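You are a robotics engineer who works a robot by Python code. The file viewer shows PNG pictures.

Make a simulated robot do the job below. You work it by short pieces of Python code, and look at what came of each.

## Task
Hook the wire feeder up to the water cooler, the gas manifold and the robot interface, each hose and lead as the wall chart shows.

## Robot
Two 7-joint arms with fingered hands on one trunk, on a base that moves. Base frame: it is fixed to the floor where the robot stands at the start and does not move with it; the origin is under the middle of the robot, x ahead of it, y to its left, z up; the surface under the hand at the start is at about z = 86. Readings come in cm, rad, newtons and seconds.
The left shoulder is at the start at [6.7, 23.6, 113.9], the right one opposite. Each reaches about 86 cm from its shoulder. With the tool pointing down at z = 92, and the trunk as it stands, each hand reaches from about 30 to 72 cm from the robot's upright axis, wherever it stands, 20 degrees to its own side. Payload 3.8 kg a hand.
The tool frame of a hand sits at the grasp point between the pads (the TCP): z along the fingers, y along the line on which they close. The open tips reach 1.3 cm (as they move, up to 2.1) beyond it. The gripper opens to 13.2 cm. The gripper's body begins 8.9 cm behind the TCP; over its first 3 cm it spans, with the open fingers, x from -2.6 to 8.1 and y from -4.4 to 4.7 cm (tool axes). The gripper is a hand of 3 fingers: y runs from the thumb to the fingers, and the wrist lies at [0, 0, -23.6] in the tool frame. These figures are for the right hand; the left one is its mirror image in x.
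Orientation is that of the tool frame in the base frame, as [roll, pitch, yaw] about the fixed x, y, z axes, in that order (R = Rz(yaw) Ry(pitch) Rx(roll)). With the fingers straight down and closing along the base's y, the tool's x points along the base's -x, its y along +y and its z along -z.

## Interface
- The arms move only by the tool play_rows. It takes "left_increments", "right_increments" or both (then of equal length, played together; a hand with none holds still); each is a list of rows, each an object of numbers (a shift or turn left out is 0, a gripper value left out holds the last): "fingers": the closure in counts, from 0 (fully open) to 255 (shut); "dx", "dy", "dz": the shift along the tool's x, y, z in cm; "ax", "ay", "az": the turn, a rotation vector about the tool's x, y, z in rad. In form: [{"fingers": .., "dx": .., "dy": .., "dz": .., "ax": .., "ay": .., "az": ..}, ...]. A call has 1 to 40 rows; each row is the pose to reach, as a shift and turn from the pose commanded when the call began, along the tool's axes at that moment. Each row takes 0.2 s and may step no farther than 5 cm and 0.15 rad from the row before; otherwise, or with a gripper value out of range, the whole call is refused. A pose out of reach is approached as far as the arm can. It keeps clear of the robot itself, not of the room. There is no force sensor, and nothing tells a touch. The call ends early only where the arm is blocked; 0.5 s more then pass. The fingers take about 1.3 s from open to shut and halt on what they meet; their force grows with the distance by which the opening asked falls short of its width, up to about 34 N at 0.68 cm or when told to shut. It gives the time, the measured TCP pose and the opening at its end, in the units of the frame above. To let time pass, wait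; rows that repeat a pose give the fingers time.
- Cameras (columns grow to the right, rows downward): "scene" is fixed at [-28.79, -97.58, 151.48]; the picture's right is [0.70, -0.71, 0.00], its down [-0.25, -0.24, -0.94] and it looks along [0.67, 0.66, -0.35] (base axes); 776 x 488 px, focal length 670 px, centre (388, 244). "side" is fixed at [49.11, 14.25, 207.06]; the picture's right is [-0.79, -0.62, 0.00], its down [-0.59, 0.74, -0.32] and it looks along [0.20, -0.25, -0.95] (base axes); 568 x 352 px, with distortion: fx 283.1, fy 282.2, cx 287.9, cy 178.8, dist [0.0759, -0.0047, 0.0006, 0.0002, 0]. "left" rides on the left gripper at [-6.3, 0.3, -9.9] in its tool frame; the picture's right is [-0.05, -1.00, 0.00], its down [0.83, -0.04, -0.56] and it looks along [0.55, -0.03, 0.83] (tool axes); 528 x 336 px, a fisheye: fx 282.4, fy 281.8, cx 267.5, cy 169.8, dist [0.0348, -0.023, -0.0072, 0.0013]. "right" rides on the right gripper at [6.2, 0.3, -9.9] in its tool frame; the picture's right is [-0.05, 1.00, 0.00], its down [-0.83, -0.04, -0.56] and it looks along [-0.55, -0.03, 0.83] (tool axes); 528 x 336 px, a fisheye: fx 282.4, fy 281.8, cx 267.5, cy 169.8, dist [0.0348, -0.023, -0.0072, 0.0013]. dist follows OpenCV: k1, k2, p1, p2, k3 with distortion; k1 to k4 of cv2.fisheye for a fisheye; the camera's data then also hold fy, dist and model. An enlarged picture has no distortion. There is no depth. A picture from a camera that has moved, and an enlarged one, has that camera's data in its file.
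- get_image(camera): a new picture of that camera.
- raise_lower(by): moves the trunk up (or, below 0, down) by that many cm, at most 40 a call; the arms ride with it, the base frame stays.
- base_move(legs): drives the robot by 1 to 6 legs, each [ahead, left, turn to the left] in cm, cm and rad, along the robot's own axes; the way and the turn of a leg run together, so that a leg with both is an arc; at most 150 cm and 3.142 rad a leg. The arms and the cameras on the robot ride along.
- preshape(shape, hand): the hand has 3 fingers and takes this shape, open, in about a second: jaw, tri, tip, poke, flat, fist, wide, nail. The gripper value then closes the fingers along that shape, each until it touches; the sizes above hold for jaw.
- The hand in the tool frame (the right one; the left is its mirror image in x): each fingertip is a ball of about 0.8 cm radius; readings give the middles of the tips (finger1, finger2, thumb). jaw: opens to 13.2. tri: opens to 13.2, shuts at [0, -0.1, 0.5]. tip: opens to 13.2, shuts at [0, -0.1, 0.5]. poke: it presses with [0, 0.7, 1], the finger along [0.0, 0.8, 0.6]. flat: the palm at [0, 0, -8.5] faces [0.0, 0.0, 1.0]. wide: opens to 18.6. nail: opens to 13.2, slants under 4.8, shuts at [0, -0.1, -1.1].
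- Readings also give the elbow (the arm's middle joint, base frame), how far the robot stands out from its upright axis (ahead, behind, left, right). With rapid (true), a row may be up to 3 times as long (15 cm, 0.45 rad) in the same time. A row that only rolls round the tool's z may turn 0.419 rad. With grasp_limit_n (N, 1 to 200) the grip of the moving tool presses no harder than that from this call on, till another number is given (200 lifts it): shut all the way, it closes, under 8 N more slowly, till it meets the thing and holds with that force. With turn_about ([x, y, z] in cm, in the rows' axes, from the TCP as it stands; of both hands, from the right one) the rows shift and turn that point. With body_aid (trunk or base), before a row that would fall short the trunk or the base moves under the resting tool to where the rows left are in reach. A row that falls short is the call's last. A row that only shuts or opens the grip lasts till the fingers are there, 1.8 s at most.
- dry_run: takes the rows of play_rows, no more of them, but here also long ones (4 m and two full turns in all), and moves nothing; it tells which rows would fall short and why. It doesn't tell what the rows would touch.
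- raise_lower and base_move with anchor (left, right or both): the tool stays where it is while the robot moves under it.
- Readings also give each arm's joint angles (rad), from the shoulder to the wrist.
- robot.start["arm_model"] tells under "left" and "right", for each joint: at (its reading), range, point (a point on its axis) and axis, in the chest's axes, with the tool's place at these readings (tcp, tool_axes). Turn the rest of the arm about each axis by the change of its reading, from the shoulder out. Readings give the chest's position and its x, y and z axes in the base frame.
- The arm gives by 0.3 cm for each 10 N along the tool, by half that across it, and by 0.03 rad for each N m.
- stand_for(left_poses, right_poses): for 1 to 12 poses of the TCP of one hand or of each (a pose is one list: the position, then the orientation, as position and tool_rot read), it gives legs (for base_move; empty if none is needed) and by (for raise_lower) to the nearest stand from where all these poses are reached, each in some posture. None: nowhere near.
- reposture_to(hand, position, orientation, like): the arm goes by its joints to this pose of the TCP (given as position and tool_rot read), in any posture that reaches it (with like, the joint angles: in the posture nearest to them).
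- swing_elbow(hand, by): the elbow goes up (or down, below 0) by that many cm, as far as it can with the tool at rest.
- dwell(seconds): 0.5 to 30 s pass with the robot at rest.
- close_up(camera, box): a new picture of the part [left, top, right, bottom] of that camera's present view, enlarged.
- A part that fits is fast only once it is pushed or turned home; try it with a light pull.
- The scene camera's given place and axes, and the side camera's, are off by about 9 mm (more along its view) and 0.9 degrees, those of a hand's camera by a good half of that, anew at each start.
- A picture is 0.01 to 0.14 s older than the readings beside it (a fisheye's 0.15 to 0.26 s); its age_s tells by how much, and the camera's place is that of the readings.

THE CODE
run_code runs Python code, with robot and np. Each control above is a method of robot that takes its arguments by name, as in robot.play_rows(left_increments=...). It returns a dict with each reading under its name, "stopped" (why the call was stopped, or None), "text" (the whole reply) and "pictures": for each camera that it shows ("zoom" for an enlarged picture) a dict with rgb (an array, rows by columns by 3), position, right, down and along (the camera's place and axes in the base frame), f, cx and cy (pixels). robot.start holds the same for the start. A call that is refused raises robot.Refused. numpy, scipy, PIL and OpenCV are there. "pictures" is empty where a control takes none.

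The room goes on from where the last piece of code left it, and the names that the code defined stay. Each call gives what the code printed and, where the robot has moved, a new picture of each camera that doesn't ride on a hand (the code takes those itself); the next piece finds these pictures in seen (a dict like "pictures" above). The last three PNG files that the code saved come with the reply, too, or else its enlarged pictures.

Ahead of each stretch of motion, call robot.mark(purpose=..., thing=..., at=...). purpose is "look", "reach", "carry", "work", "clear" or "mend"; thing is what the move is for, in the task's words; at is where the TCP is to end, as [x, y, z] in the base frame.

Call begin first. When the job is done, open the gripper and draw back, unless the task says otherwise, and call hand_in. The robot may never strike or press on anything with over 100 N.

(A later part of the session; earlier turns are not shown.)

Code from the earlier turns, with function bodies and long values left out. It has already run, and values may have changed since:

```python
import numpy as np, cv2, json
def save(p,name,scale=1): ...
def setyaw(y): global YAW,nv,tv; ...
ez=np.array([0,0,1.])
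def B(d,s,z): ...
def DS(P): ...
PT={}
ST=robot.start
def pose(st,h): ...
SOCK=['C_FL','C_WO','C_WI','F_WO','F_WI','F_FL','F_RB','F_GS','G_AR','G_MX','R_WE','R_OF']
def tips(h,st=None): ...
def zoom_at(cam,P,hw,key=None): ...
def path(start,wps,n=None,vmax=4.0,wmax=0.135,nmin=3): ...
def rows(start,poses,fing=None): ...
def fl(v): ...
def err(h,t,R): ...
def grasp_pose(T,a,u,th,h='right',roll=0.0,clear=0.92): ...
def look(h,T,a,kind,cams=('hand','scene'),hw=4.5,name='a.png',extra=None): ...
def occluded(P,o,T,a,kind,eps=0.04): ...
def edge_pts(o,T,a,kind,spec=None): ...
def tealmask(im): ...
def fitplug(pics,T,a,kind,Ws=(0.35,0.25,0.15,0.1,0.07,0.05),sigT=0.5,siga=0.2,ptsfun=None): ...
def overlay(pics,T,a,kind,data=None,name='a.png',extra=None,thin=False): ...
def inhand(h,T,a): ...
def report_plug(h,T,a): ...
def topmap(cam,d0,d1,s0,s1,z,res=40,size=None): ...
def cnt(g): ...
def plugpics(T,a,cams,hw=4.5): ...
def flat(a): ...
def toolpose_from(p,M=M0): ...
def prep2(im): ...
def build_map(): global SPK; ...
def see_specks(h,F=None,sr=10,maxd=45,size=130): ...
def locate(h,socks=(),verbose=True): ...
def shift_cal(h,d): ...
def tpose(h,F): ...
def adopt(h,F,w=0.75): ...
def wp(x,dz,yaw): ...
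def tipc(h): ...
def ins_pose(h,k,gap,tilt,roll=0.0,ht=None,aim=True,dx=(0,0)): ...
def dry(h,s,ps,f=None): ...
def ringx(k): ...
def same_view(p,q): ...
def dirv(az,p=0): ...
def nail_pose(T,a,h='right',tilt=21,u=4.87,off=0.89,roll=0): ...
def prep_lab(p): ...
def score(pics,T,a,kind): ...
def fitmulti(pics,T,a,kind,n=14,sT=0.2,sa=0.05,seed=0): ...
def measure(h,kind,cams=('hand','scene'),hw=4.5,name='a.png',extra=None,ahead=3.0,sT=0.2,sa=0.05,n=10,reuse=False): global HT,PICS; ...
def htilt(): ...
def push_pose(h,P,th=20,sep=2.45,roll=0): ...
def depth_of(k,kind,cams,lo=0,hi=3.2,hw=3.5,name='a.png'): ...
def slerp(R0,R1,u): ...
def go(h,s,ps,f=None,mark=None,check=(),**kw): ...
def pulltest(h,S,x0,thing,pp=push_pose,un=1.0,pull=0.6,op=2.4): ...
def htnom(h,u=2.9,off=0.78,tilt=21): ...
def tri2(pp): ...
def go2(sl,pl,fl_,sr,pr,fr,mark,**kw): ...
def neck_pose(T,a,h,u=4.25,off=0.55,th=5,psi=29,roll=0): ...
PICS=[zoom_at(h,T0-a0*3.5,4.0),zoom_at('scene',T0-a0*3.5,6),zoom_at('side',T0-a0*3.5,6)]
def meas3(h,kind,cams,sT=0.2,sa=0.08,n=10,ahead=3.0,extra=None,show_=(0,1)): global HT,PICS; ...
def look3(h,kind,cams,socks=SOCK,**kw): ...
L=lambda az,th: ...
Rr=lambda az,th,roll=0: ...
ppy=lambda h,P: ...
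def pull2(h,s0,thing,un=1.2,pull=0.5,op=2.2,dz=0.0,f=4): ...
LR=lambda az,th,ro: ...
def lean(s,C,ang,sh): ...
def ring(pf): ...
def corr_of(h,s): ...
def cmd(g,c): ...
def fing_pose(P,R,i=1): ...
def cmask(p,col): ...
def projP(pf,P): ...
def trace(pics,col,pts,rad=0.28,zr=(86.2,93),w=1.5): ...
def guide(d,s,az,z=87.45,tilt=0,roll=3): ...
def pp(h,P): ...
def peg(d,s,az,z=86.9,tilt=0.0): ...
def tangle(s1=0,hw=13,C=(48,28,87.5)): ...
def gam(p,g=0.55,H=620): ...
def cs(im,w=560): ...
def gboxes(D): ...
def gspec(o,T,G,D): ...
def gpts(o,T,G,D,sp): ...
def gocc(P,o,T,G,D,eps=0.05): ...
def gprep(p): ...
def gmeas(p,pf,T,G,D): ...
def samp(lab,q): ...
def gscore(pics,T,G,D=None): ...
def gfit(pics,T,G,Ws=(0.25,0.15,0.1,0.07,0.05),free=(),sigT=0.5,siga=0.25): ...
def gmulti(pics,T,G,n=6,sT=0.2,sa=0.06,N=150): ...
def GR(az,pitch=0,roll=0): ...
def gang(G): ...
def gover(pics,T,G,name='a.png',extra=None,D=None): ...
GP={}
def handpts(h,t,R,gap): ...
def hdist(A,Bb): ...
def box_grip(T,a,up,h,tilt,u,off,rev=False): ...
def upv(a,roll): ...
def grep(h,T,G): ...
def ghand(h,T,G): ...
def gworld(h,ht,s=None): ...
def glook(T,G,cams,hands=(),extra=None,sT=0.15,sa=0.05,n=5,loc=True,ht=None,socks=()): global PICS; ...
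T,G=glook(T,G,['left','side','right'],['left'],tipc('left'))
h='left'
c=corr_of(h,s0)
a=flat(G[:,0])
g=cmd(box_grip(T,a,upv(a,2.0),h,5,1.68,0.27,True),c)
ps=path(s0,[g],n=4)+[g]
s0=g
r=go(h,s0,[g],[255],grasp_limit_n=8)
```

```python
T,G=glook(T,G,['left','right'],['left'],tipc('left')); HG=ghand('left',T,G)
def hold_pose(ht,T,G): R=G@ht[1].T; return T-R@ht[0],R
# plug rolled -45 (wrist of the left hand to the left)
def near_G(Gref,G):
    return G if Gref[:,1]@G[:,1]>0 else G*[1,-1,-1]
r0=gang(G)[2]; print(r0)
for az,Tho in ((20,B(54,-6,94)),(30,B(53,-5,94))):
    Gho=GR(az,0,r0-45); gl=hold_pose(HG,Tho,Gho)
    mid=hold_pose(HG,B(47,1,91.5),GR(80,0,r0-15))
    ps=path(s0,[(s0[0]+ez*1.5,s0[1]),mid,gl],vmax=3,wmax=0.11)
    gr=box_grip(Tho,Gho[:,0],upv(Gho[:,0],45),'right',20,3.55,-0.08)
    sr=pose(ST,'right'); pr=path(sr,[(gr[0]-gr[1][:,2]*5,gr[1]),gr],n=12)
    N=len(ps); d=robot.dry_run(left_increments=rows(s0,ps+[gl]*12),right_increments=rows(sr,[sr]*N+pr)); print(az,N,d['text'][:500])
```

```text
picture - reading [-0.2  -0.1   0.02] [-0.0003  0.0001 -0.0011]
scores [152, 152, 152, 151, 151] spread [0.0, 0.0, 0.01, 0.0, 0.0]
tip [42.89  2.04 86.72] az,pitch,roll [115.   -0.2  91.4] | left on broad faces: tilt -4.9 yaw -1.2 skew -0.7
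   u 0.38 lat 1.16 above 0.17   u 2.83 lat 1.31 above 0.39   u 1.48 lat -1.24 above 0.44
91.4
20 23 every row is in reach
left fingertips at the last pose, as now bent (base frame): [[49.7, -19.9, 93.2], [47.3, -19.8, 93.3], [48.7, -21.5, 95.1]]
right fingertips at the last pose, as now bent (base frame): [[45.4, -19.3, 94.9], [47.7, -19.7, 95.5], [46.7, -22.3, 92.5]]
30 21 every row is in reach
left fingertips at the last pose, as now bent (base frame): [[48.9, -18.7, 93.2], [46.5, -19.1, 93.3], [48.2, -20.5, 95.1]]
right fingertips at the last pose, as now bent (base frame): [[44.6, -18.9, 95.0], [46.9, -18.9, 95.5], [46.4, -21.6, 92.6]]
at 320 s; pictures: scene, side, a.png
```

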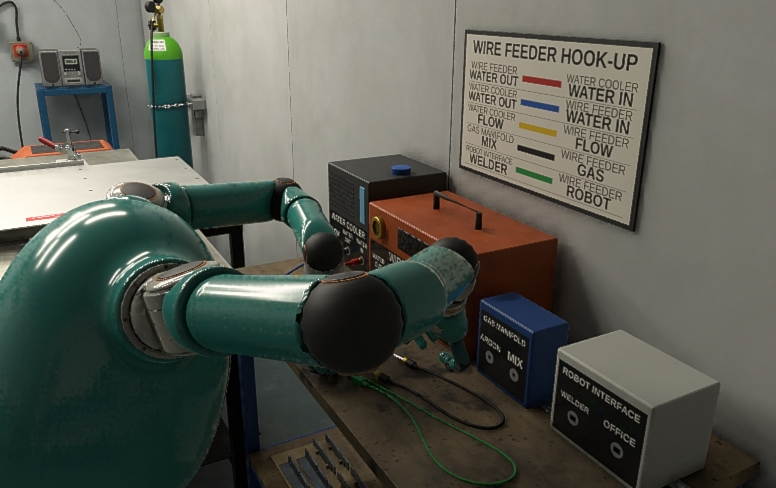

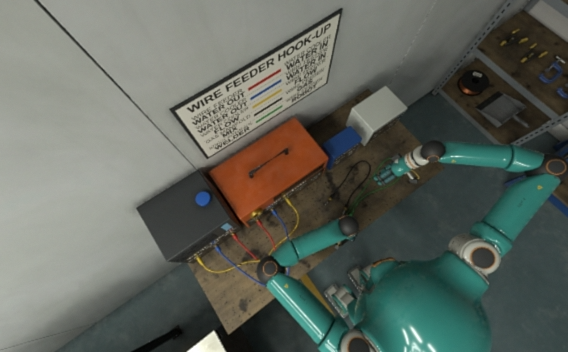

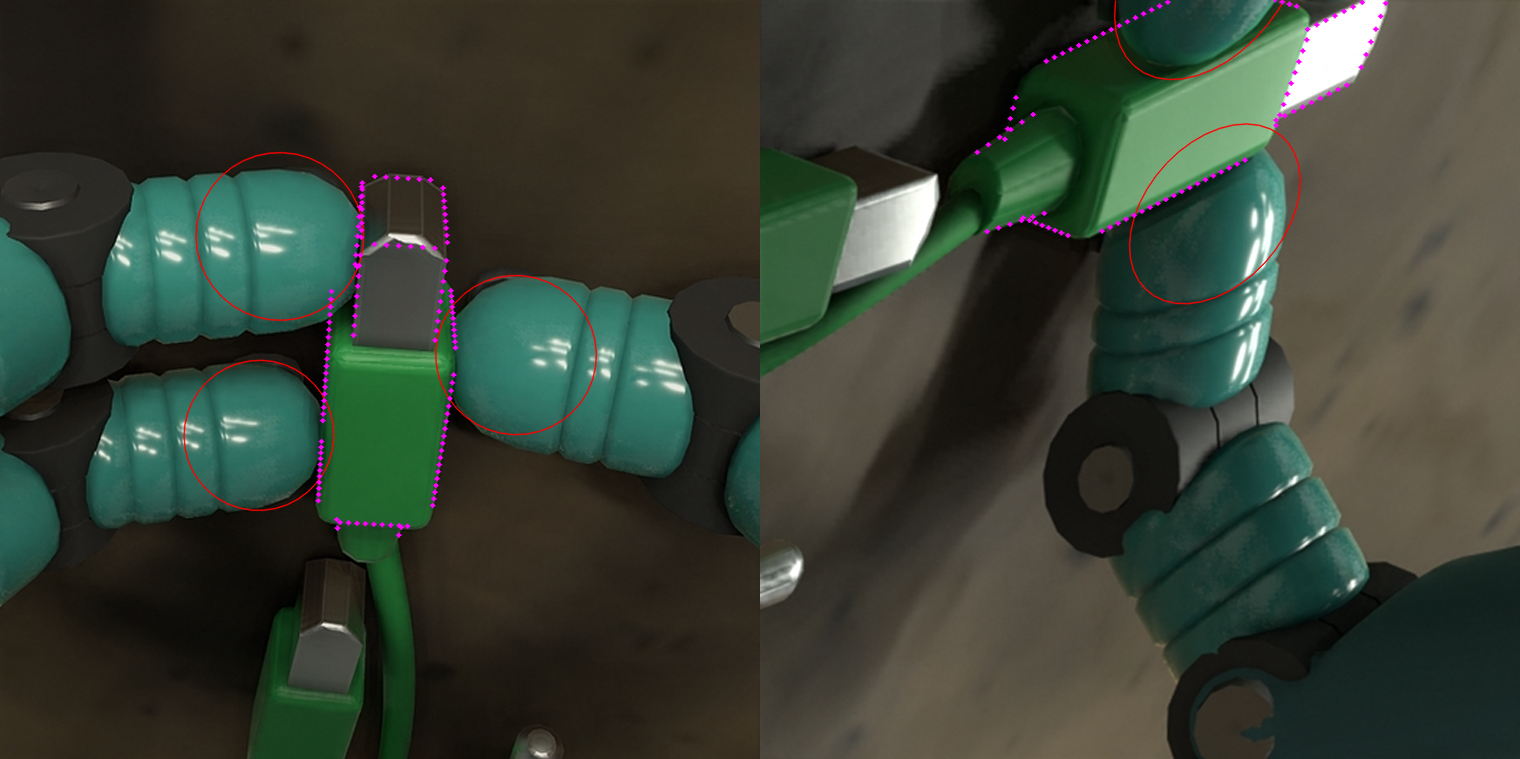

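```python
Tho=B(54,-6,94); Gho=GR(20,0,r0-45); gl=hold_pose(HG,Tho,Gho)
mid=hold_pose(HG,B(47,1.5,91.5),GR(80,0,r0-15))
pl=path(s0,[(s0[0]+ez*1.5,s0[1]),mid,gl],vmax=3,wmax=0.11)+[gl]*2
gr=box_grip(Tho,Gho[:,0],upv(Gho[:,0],45),'right',20,3.55,-0.08); gpre=(gr[0]-gr[1][:,2]*3.5,gr[1])
sr=pose(ST,'right'); pr=[sr]*(len(pl)-14)+path(sr,[gpre],n=12)+[gpre]*2
print(min(hdist(handpts('left',*x,0.9),handpts('right',*y,2.3)) for x,y in zip(pl,pr)))
r=go2(s0,pl,[255]*len(pl),sr,pr,[None]*len(pr),('carry','green lead: first plug, a quarter turn by hand-over',gl[0]),grasp_limit_n=12)
if r: sL=gl; sR=gpre
```

```text
(np.float64(0.44), 51, 21)
t=325.4 left stopped: None DS [52.56 -7.01 93.11] gap 0.71 q [ 1.71  0.87 -1.33  2.03 -1.83  0.75  0.4 ] elbow [ 45.  39. 113.] tips [[-1.24, 1.02, -1.1], [1.24, 1.07, -1.1], [0.05, -1.33, -1.21]]
([-0.02, 0.01, -0.21], [-0.0041, 0.0007, 0.0002])
t=325.4 right stopped: None DS [50.47 -8.71 95.48] gap 2.11 q [ 1.88  1.54 -1.7   2.2  -0.85  0.51  1.92] elbow [ 32. -49. 122.] tips [[1.18, 1.87, -1.04], [-1.13, 1.88, -1.08], [-0.06, -2.06, -1.2]]
([0.05, 0.17, -0.04], [-0.0044, -0.0032, 0.0061])
at 325 s; pictures: scene, side
```

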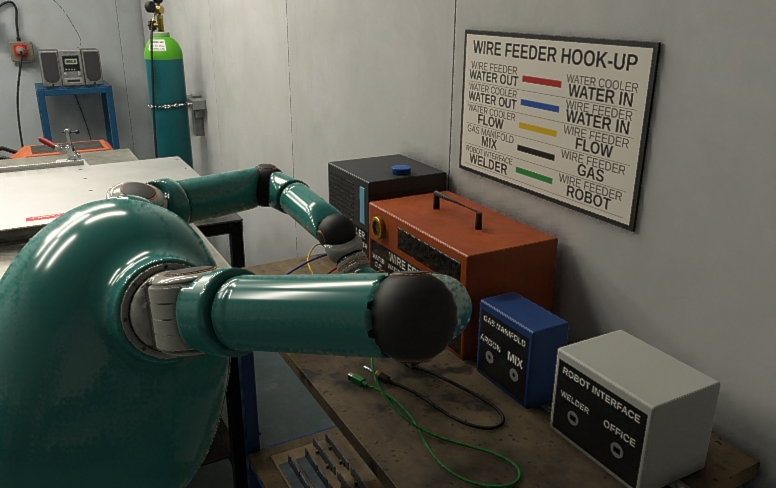

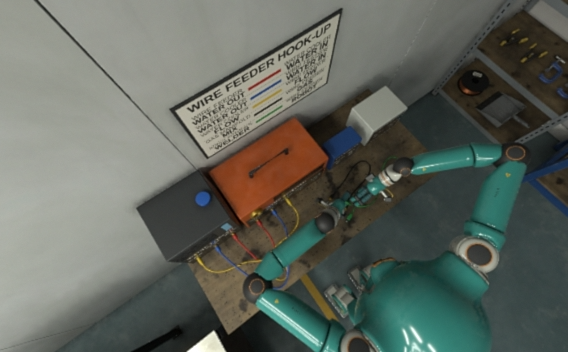

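```python
T,G=glook(None,None,['left','right','side'],['left','right'],tipc('right'),ht=('left',HG),sT=0.2,sa=0.08); HG=ghand('left',T,G)
```

```text
picture - reading [-0.08 -0.01 -0.01] [-0.0008  0.0008 -0.0022]
picture - reading [-0.03 -0.17  0.08] [-0.0004 -0.0019 -0.0021]
scores [142, 141, 141, 140, 140] spread [0.0, 0.0, 0.01, 0.01, 0.01]
tip [53.81 -5.89 93.81] az,pitch,roll [22.8 -0.7 46.1] | left on broad faces: tilt -6.4 yaw 1.3 skew -1.1
   u 0.27 lat 1.10 above 0.06   u 2.73 lat 1.20 above 0.34   u 1.59 lat -1.22 above 0.32
tip [53.81 -5.89 93.81] az,pitch,roll [22.8 -0.7 46.1] | right on narrow faces: tilt 22.3 yaw 1.2 skew 1.9
   u 5.71 lat 2.06 above 2.72   u 3.59 lat 2.02 above 3.63   u 4.71 lat -1.90 above 3.30
at 325 s; pictures: a.png
```

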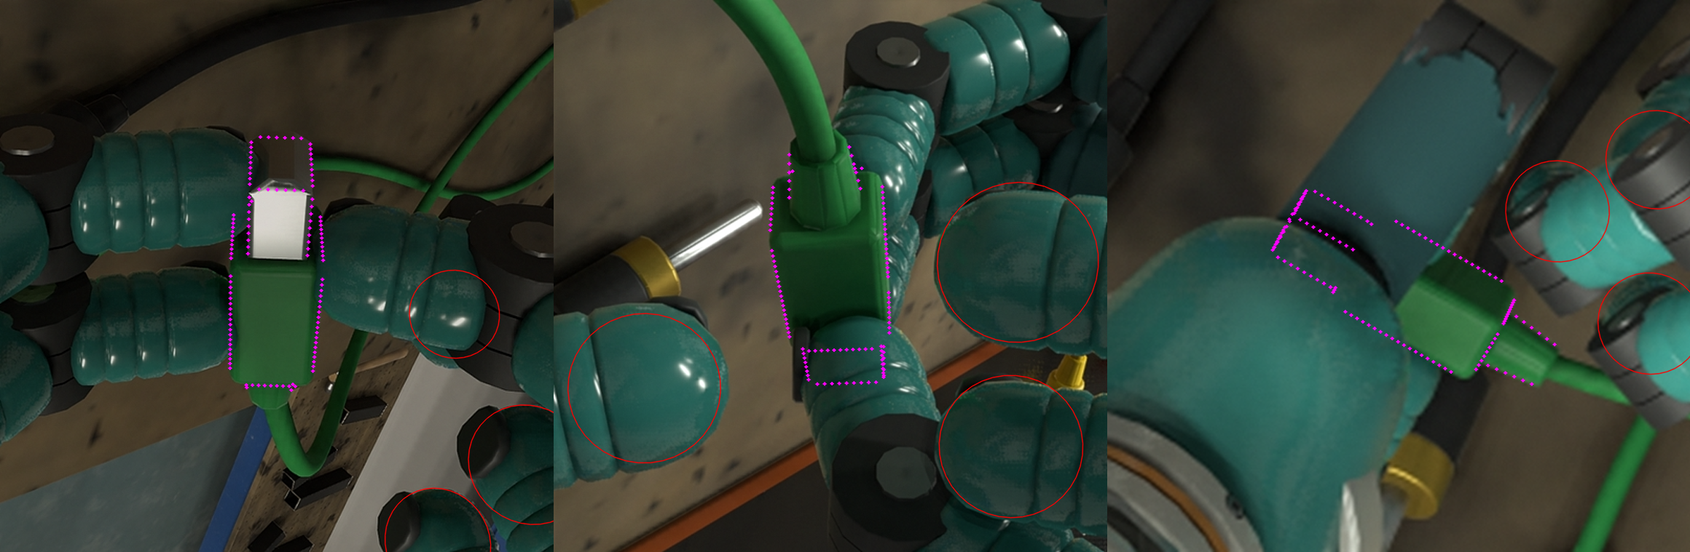

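```python
h='right'; c=corr_of(h,sR); a=G[:,0]; upR=G[:,2]*np.sign(G[:,2]@ez)
gt=box_grip(T,a,upR,h,20,3.47,-0.1); g=cmd(gt,c)
ps=path(sR,[(g[0]-g[1][:,2]*1.3-a*0.15,g[1]),g],n=6)+[g]*2
Lp=handpts('left',*pose(ST,'left'),0.8); print([hdist(Lp,handpts('right',x[0]-c[0],x[1],2.1))[0] for x in ps])
r=go(h,sR,ps,mark=('reach','green lead: take the plug from the left hand')); 
if r: sR=g
```

```text
[np.float64(0.3), np.float64(0.36), np.float64(0.49), np.float64(0.52), np.float64(0.42), np.float64(0.36), np.float64(0.36), np.float64(0.36)]
t=327.1 right stopped: None DS [50.54 -6.3  92.94] gap 2.11 q [ 1.82  1.42 -1.72  2.14 -0.82  0.46  1.86] elbow [ 34. -47. 121.] tips [[1.18, 1.87, -1.04], [-1.13, 1.88, -1.08], [-0.06, -2.06, -1.2]]
([-0.06, 0.02, -0.08], [-0.0025, -0.0026, 0.0003])
at 327 s; pictures: scene, side
```

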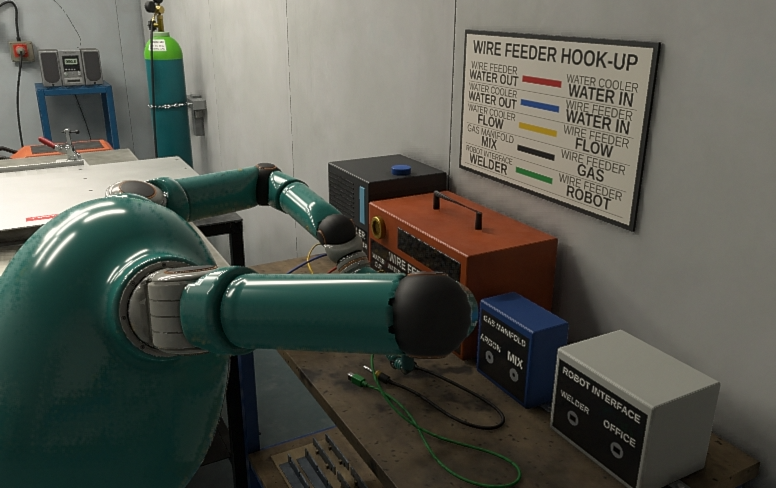

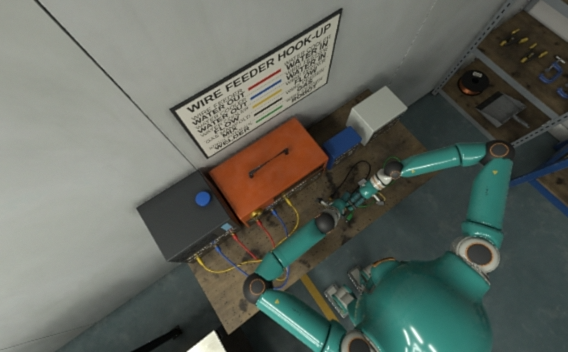

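```python
T,G=glook(None,None,['left','right','side'],['left','right'],tipc('right'),ht=('left',HG),sT=0.1,sa=0.04); HG=ghand('left',T,G)
```

```text
picture - reading [-0.05  0.   -0.  ] [-0.0006  0.0009 -0.001 ]
picture - reading [ 0.04 -0.07  0.01] [-0.0009 -0.0005  0.0009]
scores [104, 103, 102, 101, 100] spread [0.0, 0.0, 0.01, 0.06, 0.07]
tip [53.87 -5.85 93.8 ] az,pitch,roll [23.5 -0.7 45.3] | left on broad faces: tilt -6.9 yaw 1.7 skew -1.9
   u 0.30 lat 1.10 above 0.06   u 2.76 lat 1.22 above 0.35   u 1.63 lat -1.21 above 0.33
tip [53.87 -5.85 93.8 ] az,pitch,roll [23.5 -0.7 45.3] | right on narrow faces: tilt 20.7 yaw 0.7 skew -0.6
   u 4.66 lat 1.84 above -0.67   u 2.51 lat 1.82 above 0.19   u 3.60 lat -2.11 above -0.10
at 327 s; pictures: a.png
```

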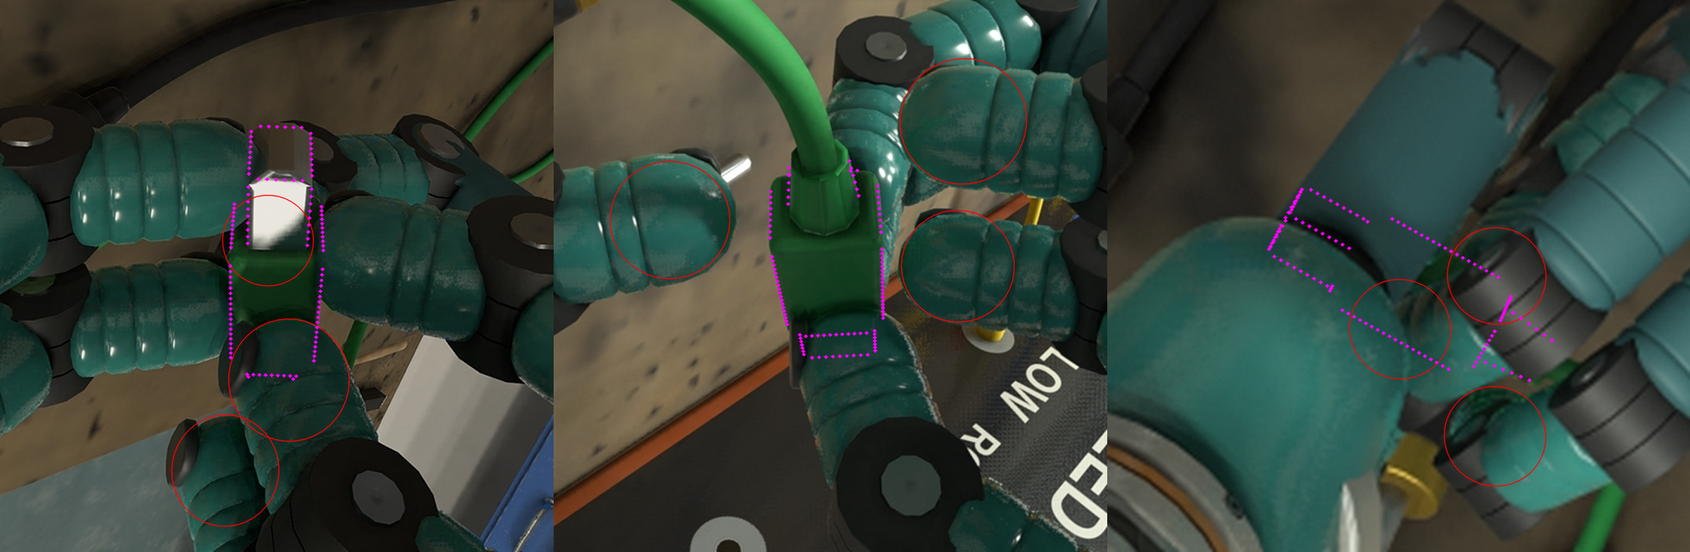

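```python
h='right'; c=corr_of(h,sR); a=G[:,0]; upR=G[:,2]*np.sign(G[:,2]@ez); latR=np.cross(upR,a)
gt=box_grip(T,a,upR,h,17.5,3.5,0.08); gt=(gt[0]+latR*0.05,gt[1]); g=cmd(gt,c)
Lp=handpts('left',*pose(ST,'left'),0.8); print(hdist(Lp,handpts('right',*gt,2.1)),hdist(Lp,handpts('right',*gt,1.1)),DS(g[0]-sR[0]).round(2))
for v in ST['right_fingertips']:
    x=gt[0]+gt[1]@np.array(v); print('u %.2f lat %.2f above %.2f'%((T-x)@a,(x-T)@latR,(x-T)@upR))
r=go(h,sR,path(sR,[g],n=2)+[g,g],[None,None,None,255],grasp_limit_n=10); sR=g
```

```text
(np.float64(0.2), 58, 34) (np.float64(0.13), 42, 21) [ 0.08 -0.03  0.23]
u 4.59 lat 1.95 above -0.39
u 2.40 lat 1.96 above 0.34
u 3.45 lat -1.98 above 0.14
t=328.9 right stopped: None DS [50.64 -6.29 93.21] gap 0.98 q [ 1.83  1.4  -1.7   2.1  -0.79  0.54  1.83] elbow [ 35. -46. 120.] tips [[1.21, 0.87, -1.01], [-1.16, 1.41, -1.14], [0.01, -1.86, -1.16]]
([-0.05, 0.06, -0.04], [-0.0047, -0.0065, 0.0002])
at 329 s; pictures: scene, side
```

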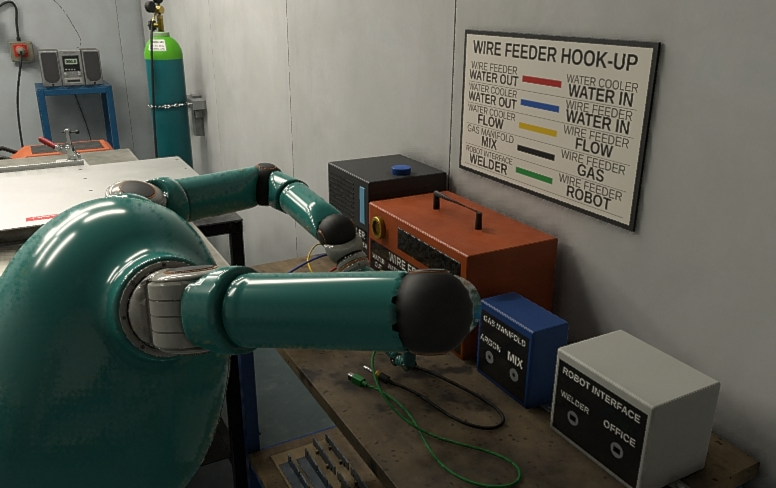

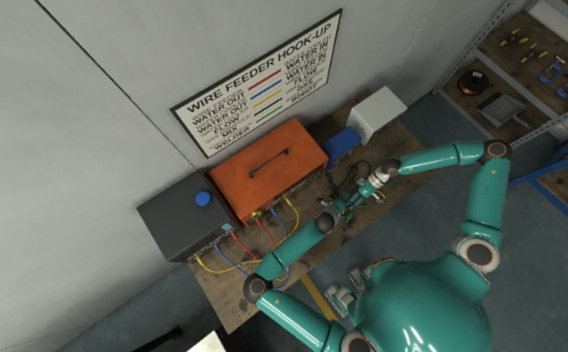

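```python
T,G=glook(None,None,['left','right'],['left','right'],tipc('right'),ht=('left',HG),sT=0.1,sa=0.04)
```

```text
picture - reading [-0.06 -0.    0.01] [-0.0009  0.0011 -0.0029]
picture - reading [-0.03 -0.02  0.03] [ 0.0024 -0.0019  0.0015]
scores [83, 81, 81, 79, 78] spread [0.0, 0.05, 0.04, 0.04, 0.06]
tip [53.88 -5.86 93.79] az,pitch,roll [23.6 -0.7 45.5] | left on broad faces: tilt -6.8 yaw 1.7 skew -1.7
   u 0.30 lat 1.11 above 0.06   u 2.76 lat 1.23 above 0.35   u 1.63 lat -1.20 above 0.33
tip [53.88 -5.86 93.79] az,pitch,roll [23.6 -0.7 45.5] | right on narrow faces: tilt 17.7 yaw -0.1 skew 0.3
   u 4.62 lat 1.07 above -0.46   u 2.40 lat 1.62 above 0.38   u 3.52 lat -1.65 above 0.05
at 329 s; pictures: a.png
```

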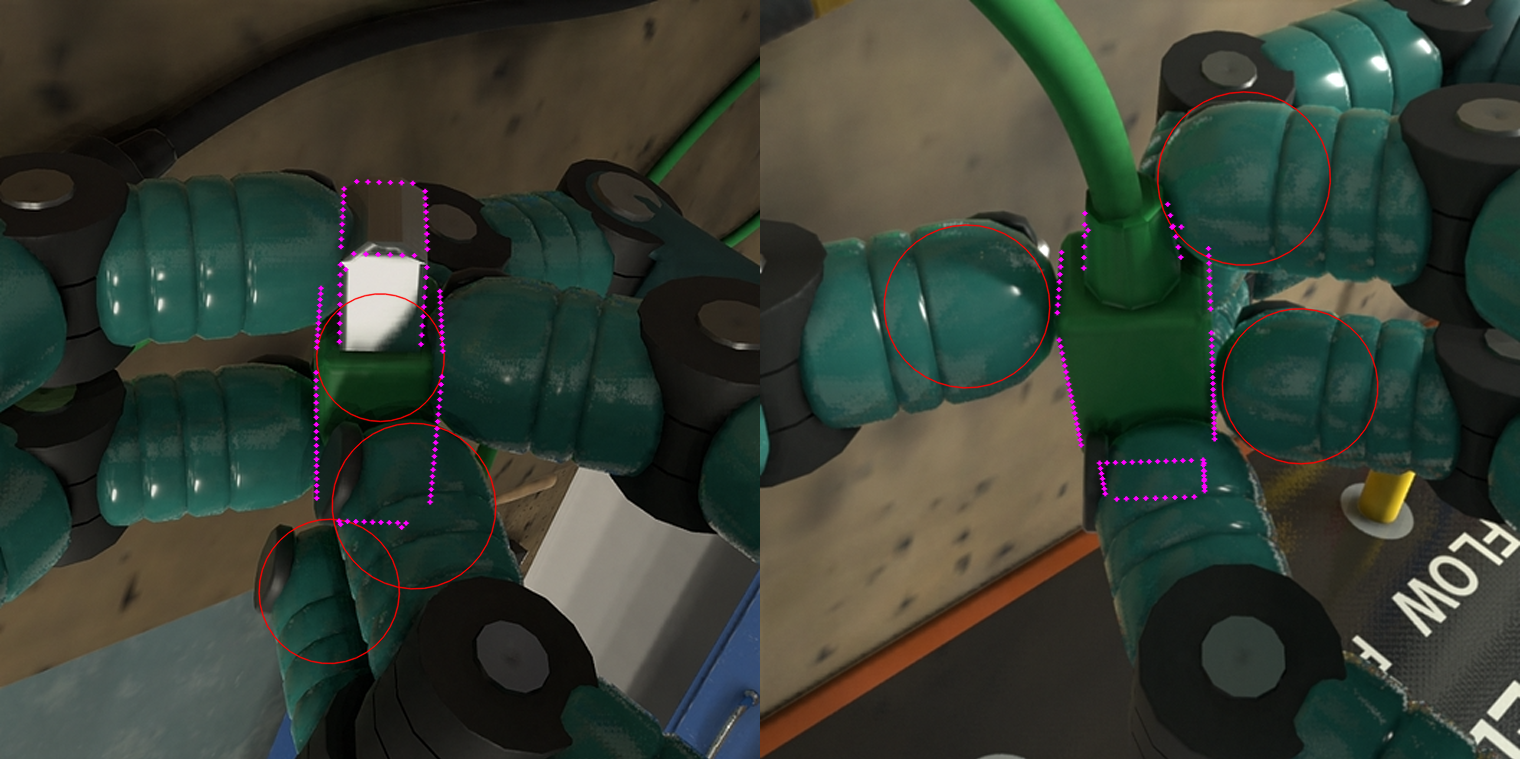

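```python
HG=ghand('right',T,G); a=G[:,0]; zl=sL[1][:,2]
l1=(sL[0]+a*3.4-zl*0.5,sL[1]); l2=(sL[0]+a*4.0-zl*6,sL[1])
pl=[sL,sL]+path(sL,[l1,l2],n=7)
Rp=handpts('right',*pose(ST,'right'),1.1); c=corr_of('left',sL); print([hdist(handpts('left',x[0]-c[0],x[1],1.5),Rp)[0] for x in pl])
r=go('left',sL,pl,[cnt(1.55)]*len(pl),mark=('clear','green lead: left hand lets go'),grasp_limit_n=25); sL=l2
```

```text
[np.float64(0.27), np.float64(0.27), np.float64(0.79), np.float64(1.54), np.float64(2.32), np.float64(2.75), np.float64(3.23), np.float64(3.77), np.float64(4.07)]
t=331.8 left stopped: None DS [55.29 -1.37 97.5 ] gap 1.57 q [ 1.71  1.03 -1.25  2.01 -1.55  0.78  0.13] elbow [ 42.  43. 115.] tips [[-1.22, 1.64, -1.02], [1.14, 1.61, -1.02], [0.07, -1.81, -1.13]]
([-0.05, 0.05, -0.15], [-0.0041, 0.0007, 0.0022])
at 332 s; pictures: scene, side
```

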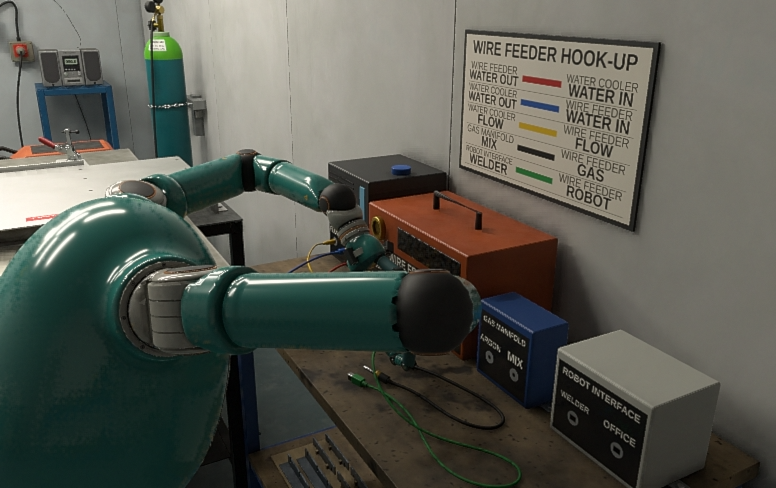

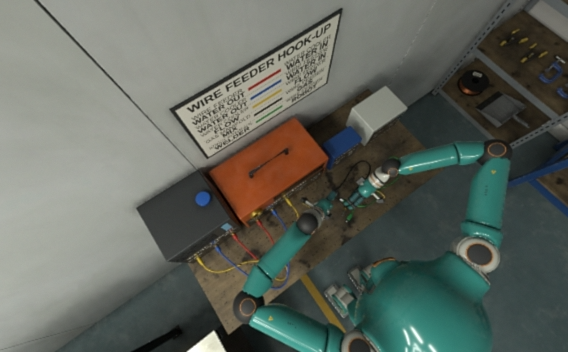

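```python
T,G=glook(None,None,['right','left','side'],['right'],tipc('right'),ht=('right',HG),sT=0.12,sa=0.05); HG=ghand('right',T,G)
im=topmap('side',70,34,8,-56,86.5,res=24); save(im,'c.png')
```

```text
picture - reading [-0.05 -0.02  0.04] [ 0.0026 -0.0016  0.0011]
scores [216, 213, 213, 213, 213] spread [0.0, 0.06, 0.06, 0.05, 0.01]
tip [53.9  -5.83 93.74] az,pitch,roll [24.1 -1.5 47.8] | right on narrow faces: tilt 18.7 yaw -0.3 skew 2.6
   u 4.62 lat 1.08 above -0.44   u 2.40 lat 1.44 above 0.40   u 3.57 lat -1.38 above 0.05
at 332 s; pictures: a.png, c.png
```

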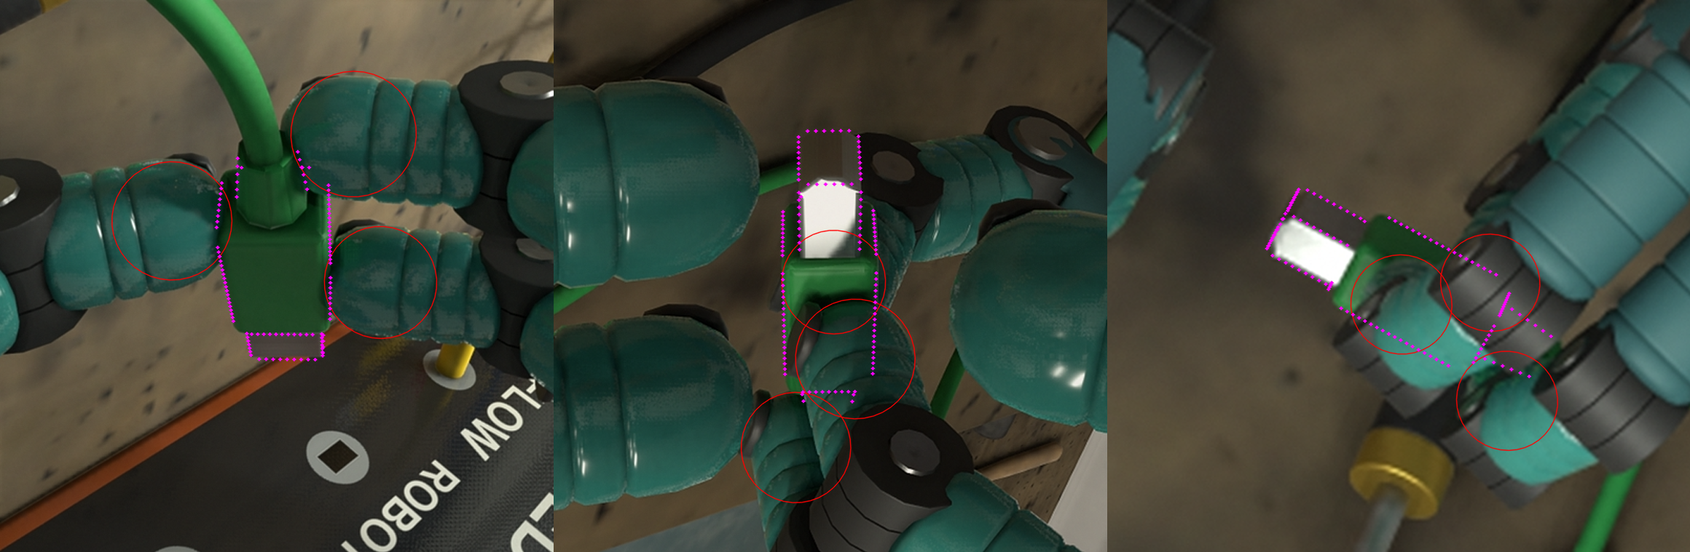

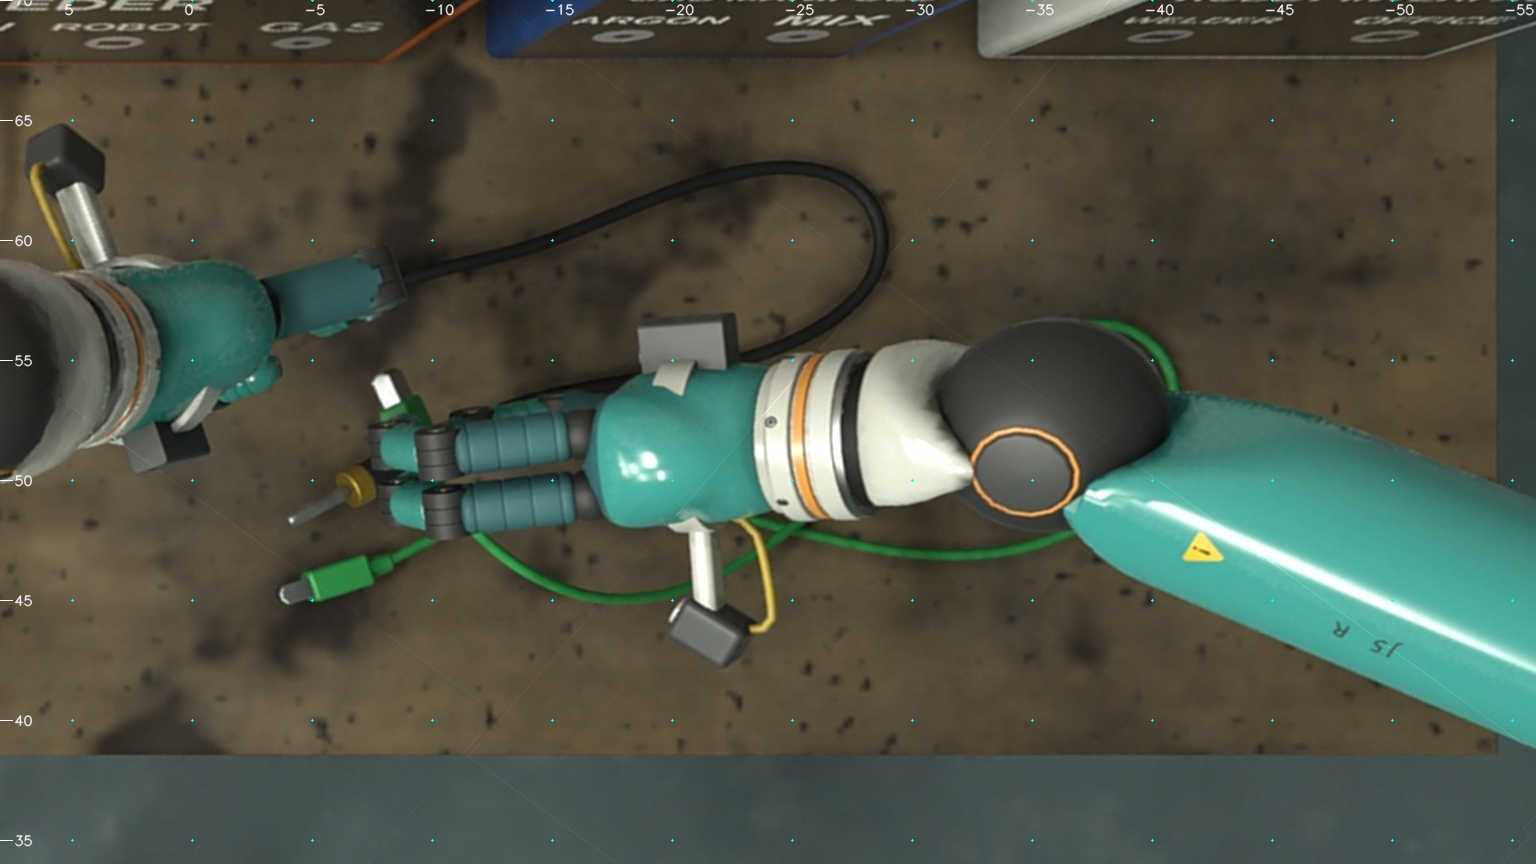

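```python
def gins(k,gap,ht,dx=(0,0),ang=(0,0,0)): return hold_pose(ht,PT[k]-nv*gap+dx[0]*tv+dx[1]*ez,GR(*ang))
pre=gins('R_WE',1.1,HG,(0,0.2)); pre=(pre[0]+B(0.15,-0.15,0),pre[1])
w=[hold_pose(HG,B(58,-17,95),GR(14,0,33)),hold_pose(HG,B(62.5,-31,93.8),GR(3,0,10)),pre]
pr=path(sR,w,vmax=2.3,wmax=0.1)+[pre]*2
lv=(B(56,-3,99),LR(-85,26,0)); pl=[sL]*3+path(sL,[lv],n=len(pr)-5)+[lv]*2
print(len(pr),min(hdist(handpts('left',*x,1.5),handpts('right',*y,1.1)) for x,y in zip(pl,pr)))
print(robot.dry_run(right_increments=rows(sR,pr+[gins('R_WE',-2.2,HG)]))['text'][:100])
r=go2(sL,pl,[None]*len(pl),sR,pr,[None]*len(pr),('carry','green lead: plug to robot interface WELDER',pre[0]))
if r: sL=lv; sR=pre
```

```text
23 (np.float64(4.21), 21, 27)
every row is in reach
right fingertips at the last pose, as now bent (base frame): [[52.4, -53.4, 90
t=336.6 left stopped: None DS [55.9  -2.82 98.8 ] gap 1.57 q [ 1.95  0.85 -1.32  1.77 -1.34  1.1   1.41] elbow [ 45.  36. 120.] tips [[-1.22, 1.64, -1.02], [1.14, 1.61, -1.02], [0.07, -1.81, -1.13]]
([-0.1, 0.18, -0.2], [-0.0038, -0.0054, -0.0039])
t=336.6 right stopped: None DS [ 63.47 -37.47  90.07] gap 0.83 q [ 2.06  1.55 -1.98  1.8  -1.59  0.92  2.24] elbow [ 31. -48. 124.] tips [[1.16, 0.89, -1.06], [-1.21, 1.24, -1.14], [0.02, -1.57, -1.18]]
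([0.04, 0.33, -0.04], [-0.0037, -0.0019, 0.0029])
at 337 s; pictures: scene, side
```

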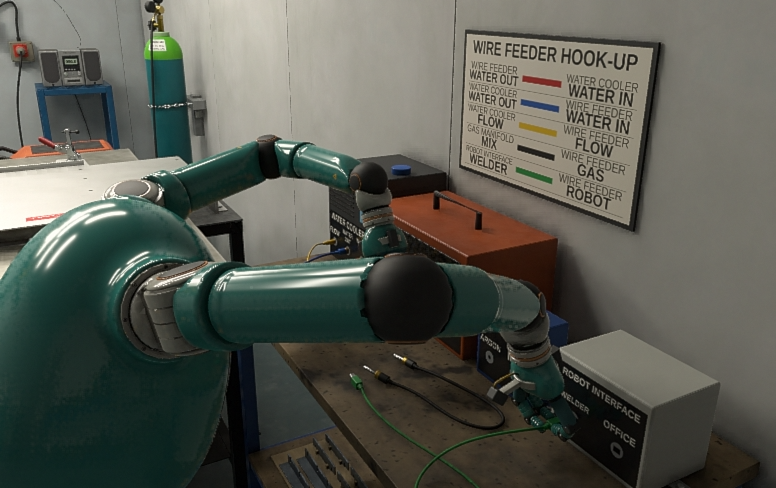

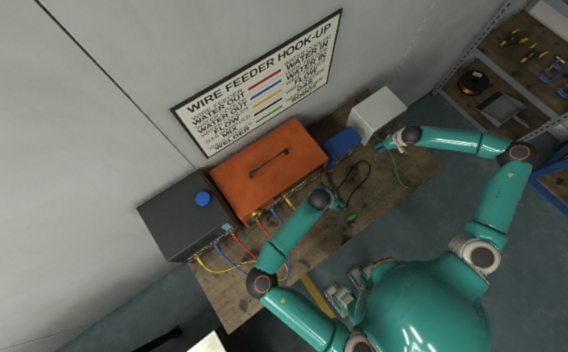

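```python
def slot(k): return lambda pf:[([PT[k]+x*0.65*tv+y*0.45*ez for x,y in((1,1),(1,-1),(-1,-1),(-1,1),(1,1))],(255,0,0))]+ringx(k)(pf)[1:]
T,G=glook(None,None,['right','left','scene'],['right'],slot('R_WE'),ht=('right',HG),sT=0.15,sa=0.06,socks=SOCK); HG=ghand('right',T,G)
print('to socket',DS(PT['R_WE']-T).round(2))
```

```text
picture - reading [-0.02 -0.16 -0.03] [-0.0026 -0.0022  0.    ]
scores [125, 124, 124, 124, 124] spread [0.0, 0.0, 0.01, 0.0, 0.0]
tip [ 66.61 -37.81  91.13] az,pitch,roll [-0.4  0.1  0.9] | right on narrow faces: tilt 18.7 yaw -0.9 skew 3.5
   u 4.61 lat 1.11 above -0.44   u 2.40 lat 1.50 above 0.39   u 3.54 lat -1.33 above 0.05
to socket [ 0.94  0.01 -0.14]
at 337 s; pictures: a.png
```

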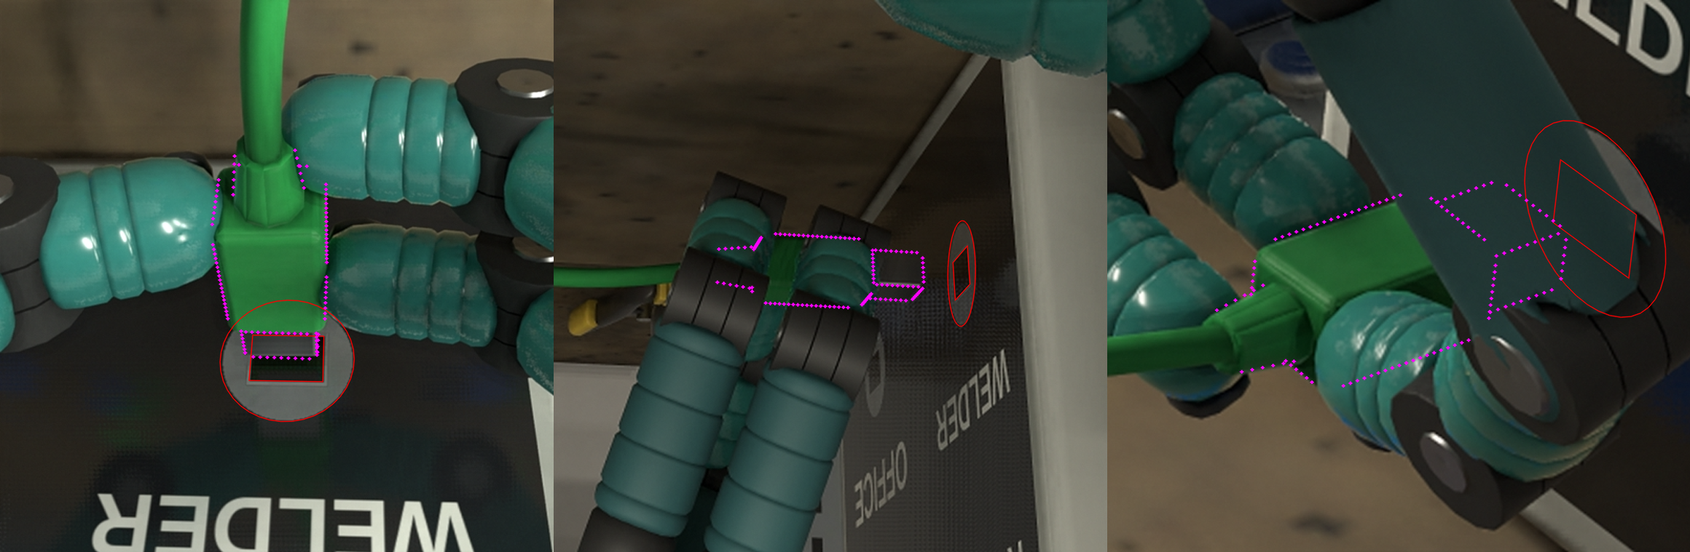

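```python
h='right'; c=corr_of(h,sR)
g=cmd(gins('R_WE',0.15,HG),c); print(DS(g[0]-sR[0]).round(2))
r=go(h,sR,path(sR,[g],n=3)+[g]*2,mark=('carry','green lead: plug into robot interface WELDER',g[0]+nv*1.45)); sR=g
```

```text
[ 0.79 -0.03 -0.14]
t=337.7 right stopped: None DS [ 64.18 -37.53  90.02] gap 0.83 q [ 2.06  1.53 -1.97  1.76 -1.57  0.92  2.22] elbow [ 31. -48. 123.] tips [[1.16, 0.89, -1.06], [-1.21, 1.24, -1.14], [0.02, -1.57, -1.18]]
([-0.03, 0.31, 0.05], [0.0018, -0.002, 0.0029])
at 338 s; pictures: scene, side
```

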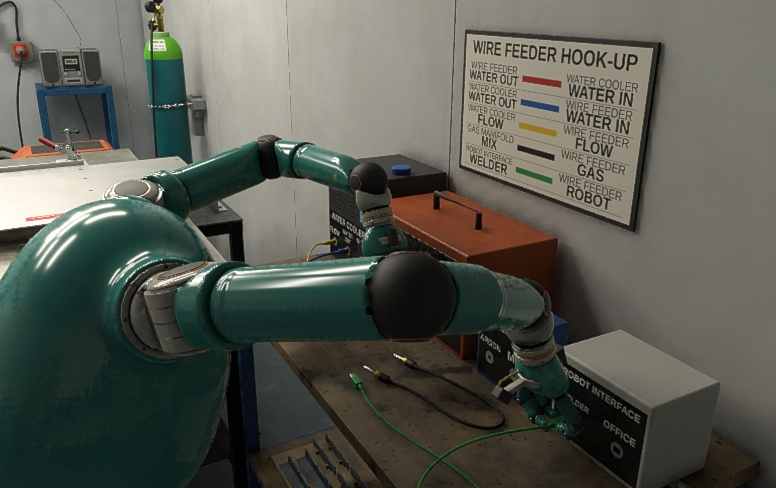

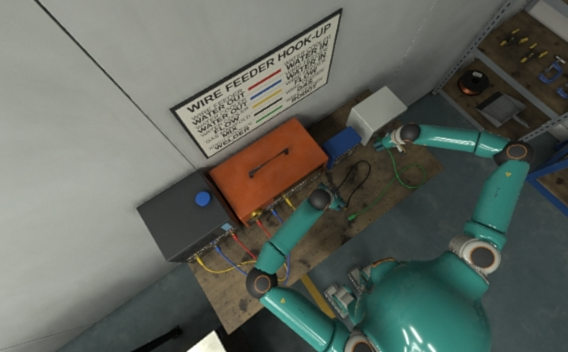

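```python
T,G=glook(None,None,['right','left','scene'],['right'],slot('R_WE'),ht=('right',HG),sT=0.08,sa=0.03,socks=SOCK); HG=ghand('right',T,G)
print('to socket',DS(PT['R_WE']-T).round(2))
```

```text
picture - reading [ 0.02 -0.2   0.02] [-0.0009 -0.0012  0.0005]
scores [136, 134, 133, 133, 130] spread [0.0, 0.0, 0.0, 0.0, 0.02]
tip [ 67.4  -37.86  91.12] az,pitch,roll [ 0.1 -0.1  0.3] | right on narrow faces: tilt 18.8 yaw -0.8 skew 3.5
   u 4.65 lat 1.12 above -0.45   u 2.43 lat 1.51 above 0.39   u 3.57 lat -1.32 above 0.04
to socket [ 0.16  0.06 -0.13]
at 338 s; pictures: a.png
```

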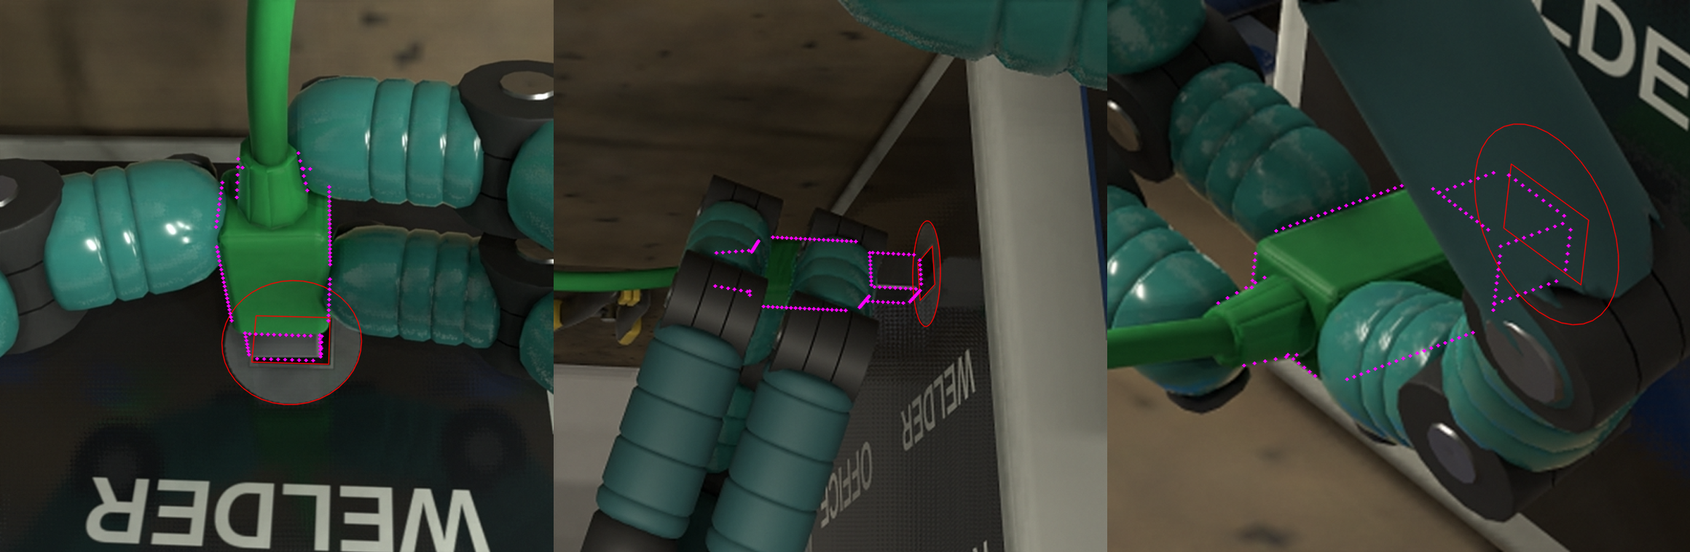

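```python
h='right'; dl=tv*0.07-ez*0.15
ps=[(sR[0]+dl+nv*x,sR[1]) for x in (0,0.0,0.2,0.45,0.7,0.85,0.85,0.85)]
r=go(h,sR,ps,[255]*len(ps),mark=('work','green lead: plug into robot interface WELDER'),grasp_limit_n=18); sR=ps[-1]
```

```text
t=339.6 right stopped: None DS [ 64.84 -37.44  89.9 ] gap 0.67 q [ 2.05  1.51 -1.96  1.73 -1.56  0.92  2.2 ] elbow [ 32. -48. 123.] tips [[1.19, 0.69, -1.12], [-1.21, 1.24, -1.14], [0.01, -1.51, -1.16]]
([-0.22, 0.32, 0.08], [0.0037, -0.0019, 0.0026])
at 340 s; pictures: scene, side
```

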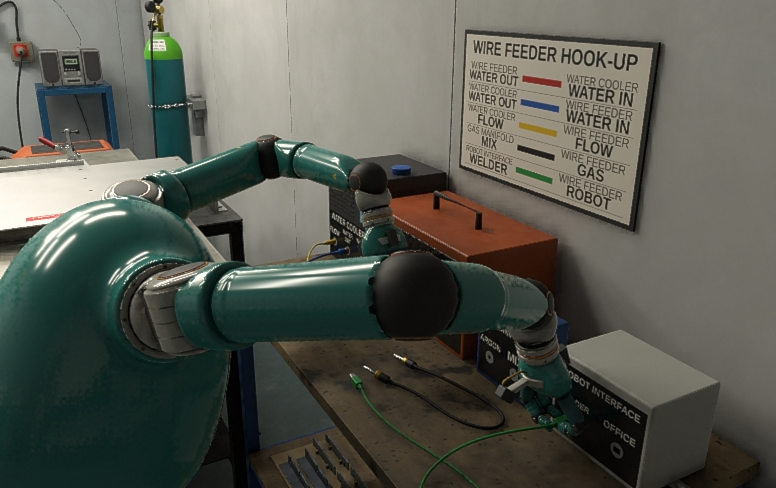

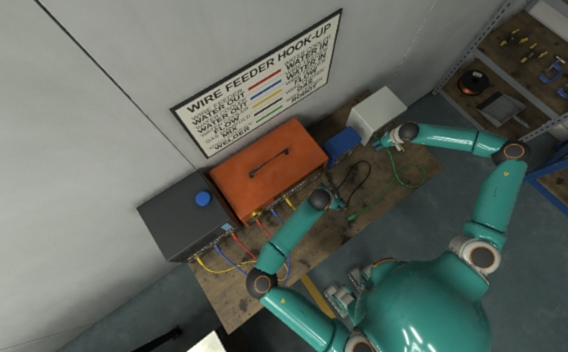

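```python
T,G=glook(None,None,['right','left','scene'],['right'],slot('R_WE'),ht=('right',HG),sT=0.12,sa=0.03,socks=SOCK)
print('to socket',DS(PT['R_WE']-T).round(2),err('right',*sR))
```

```text
picture - reading [-0.   -0.25  0.01] [-0.0011 -0.      0.0003]
scores [107, 106, 106, 104, 103] spread [0.0, 0.08, 0.0, 0.03, 0.04]
tip [ 67.96 -37.75  90.96] az,pitch,roll [ 0.5 -1.   1.3] | right on narrow faces: tilt 19.7 yaw -0.3 skew 4.6
   u 4.59 lat 0.90 above -0.44   u 2.34 lat 1.46 above 0.39   u 3.49 lat -1.29 above -0.00
to socket [-0.4  -0.04  0.03] ([-0.22, 0.14, 0.09], [0.0037, -0.0019, 0.0026])
at 340 s; pictures: a.png
```

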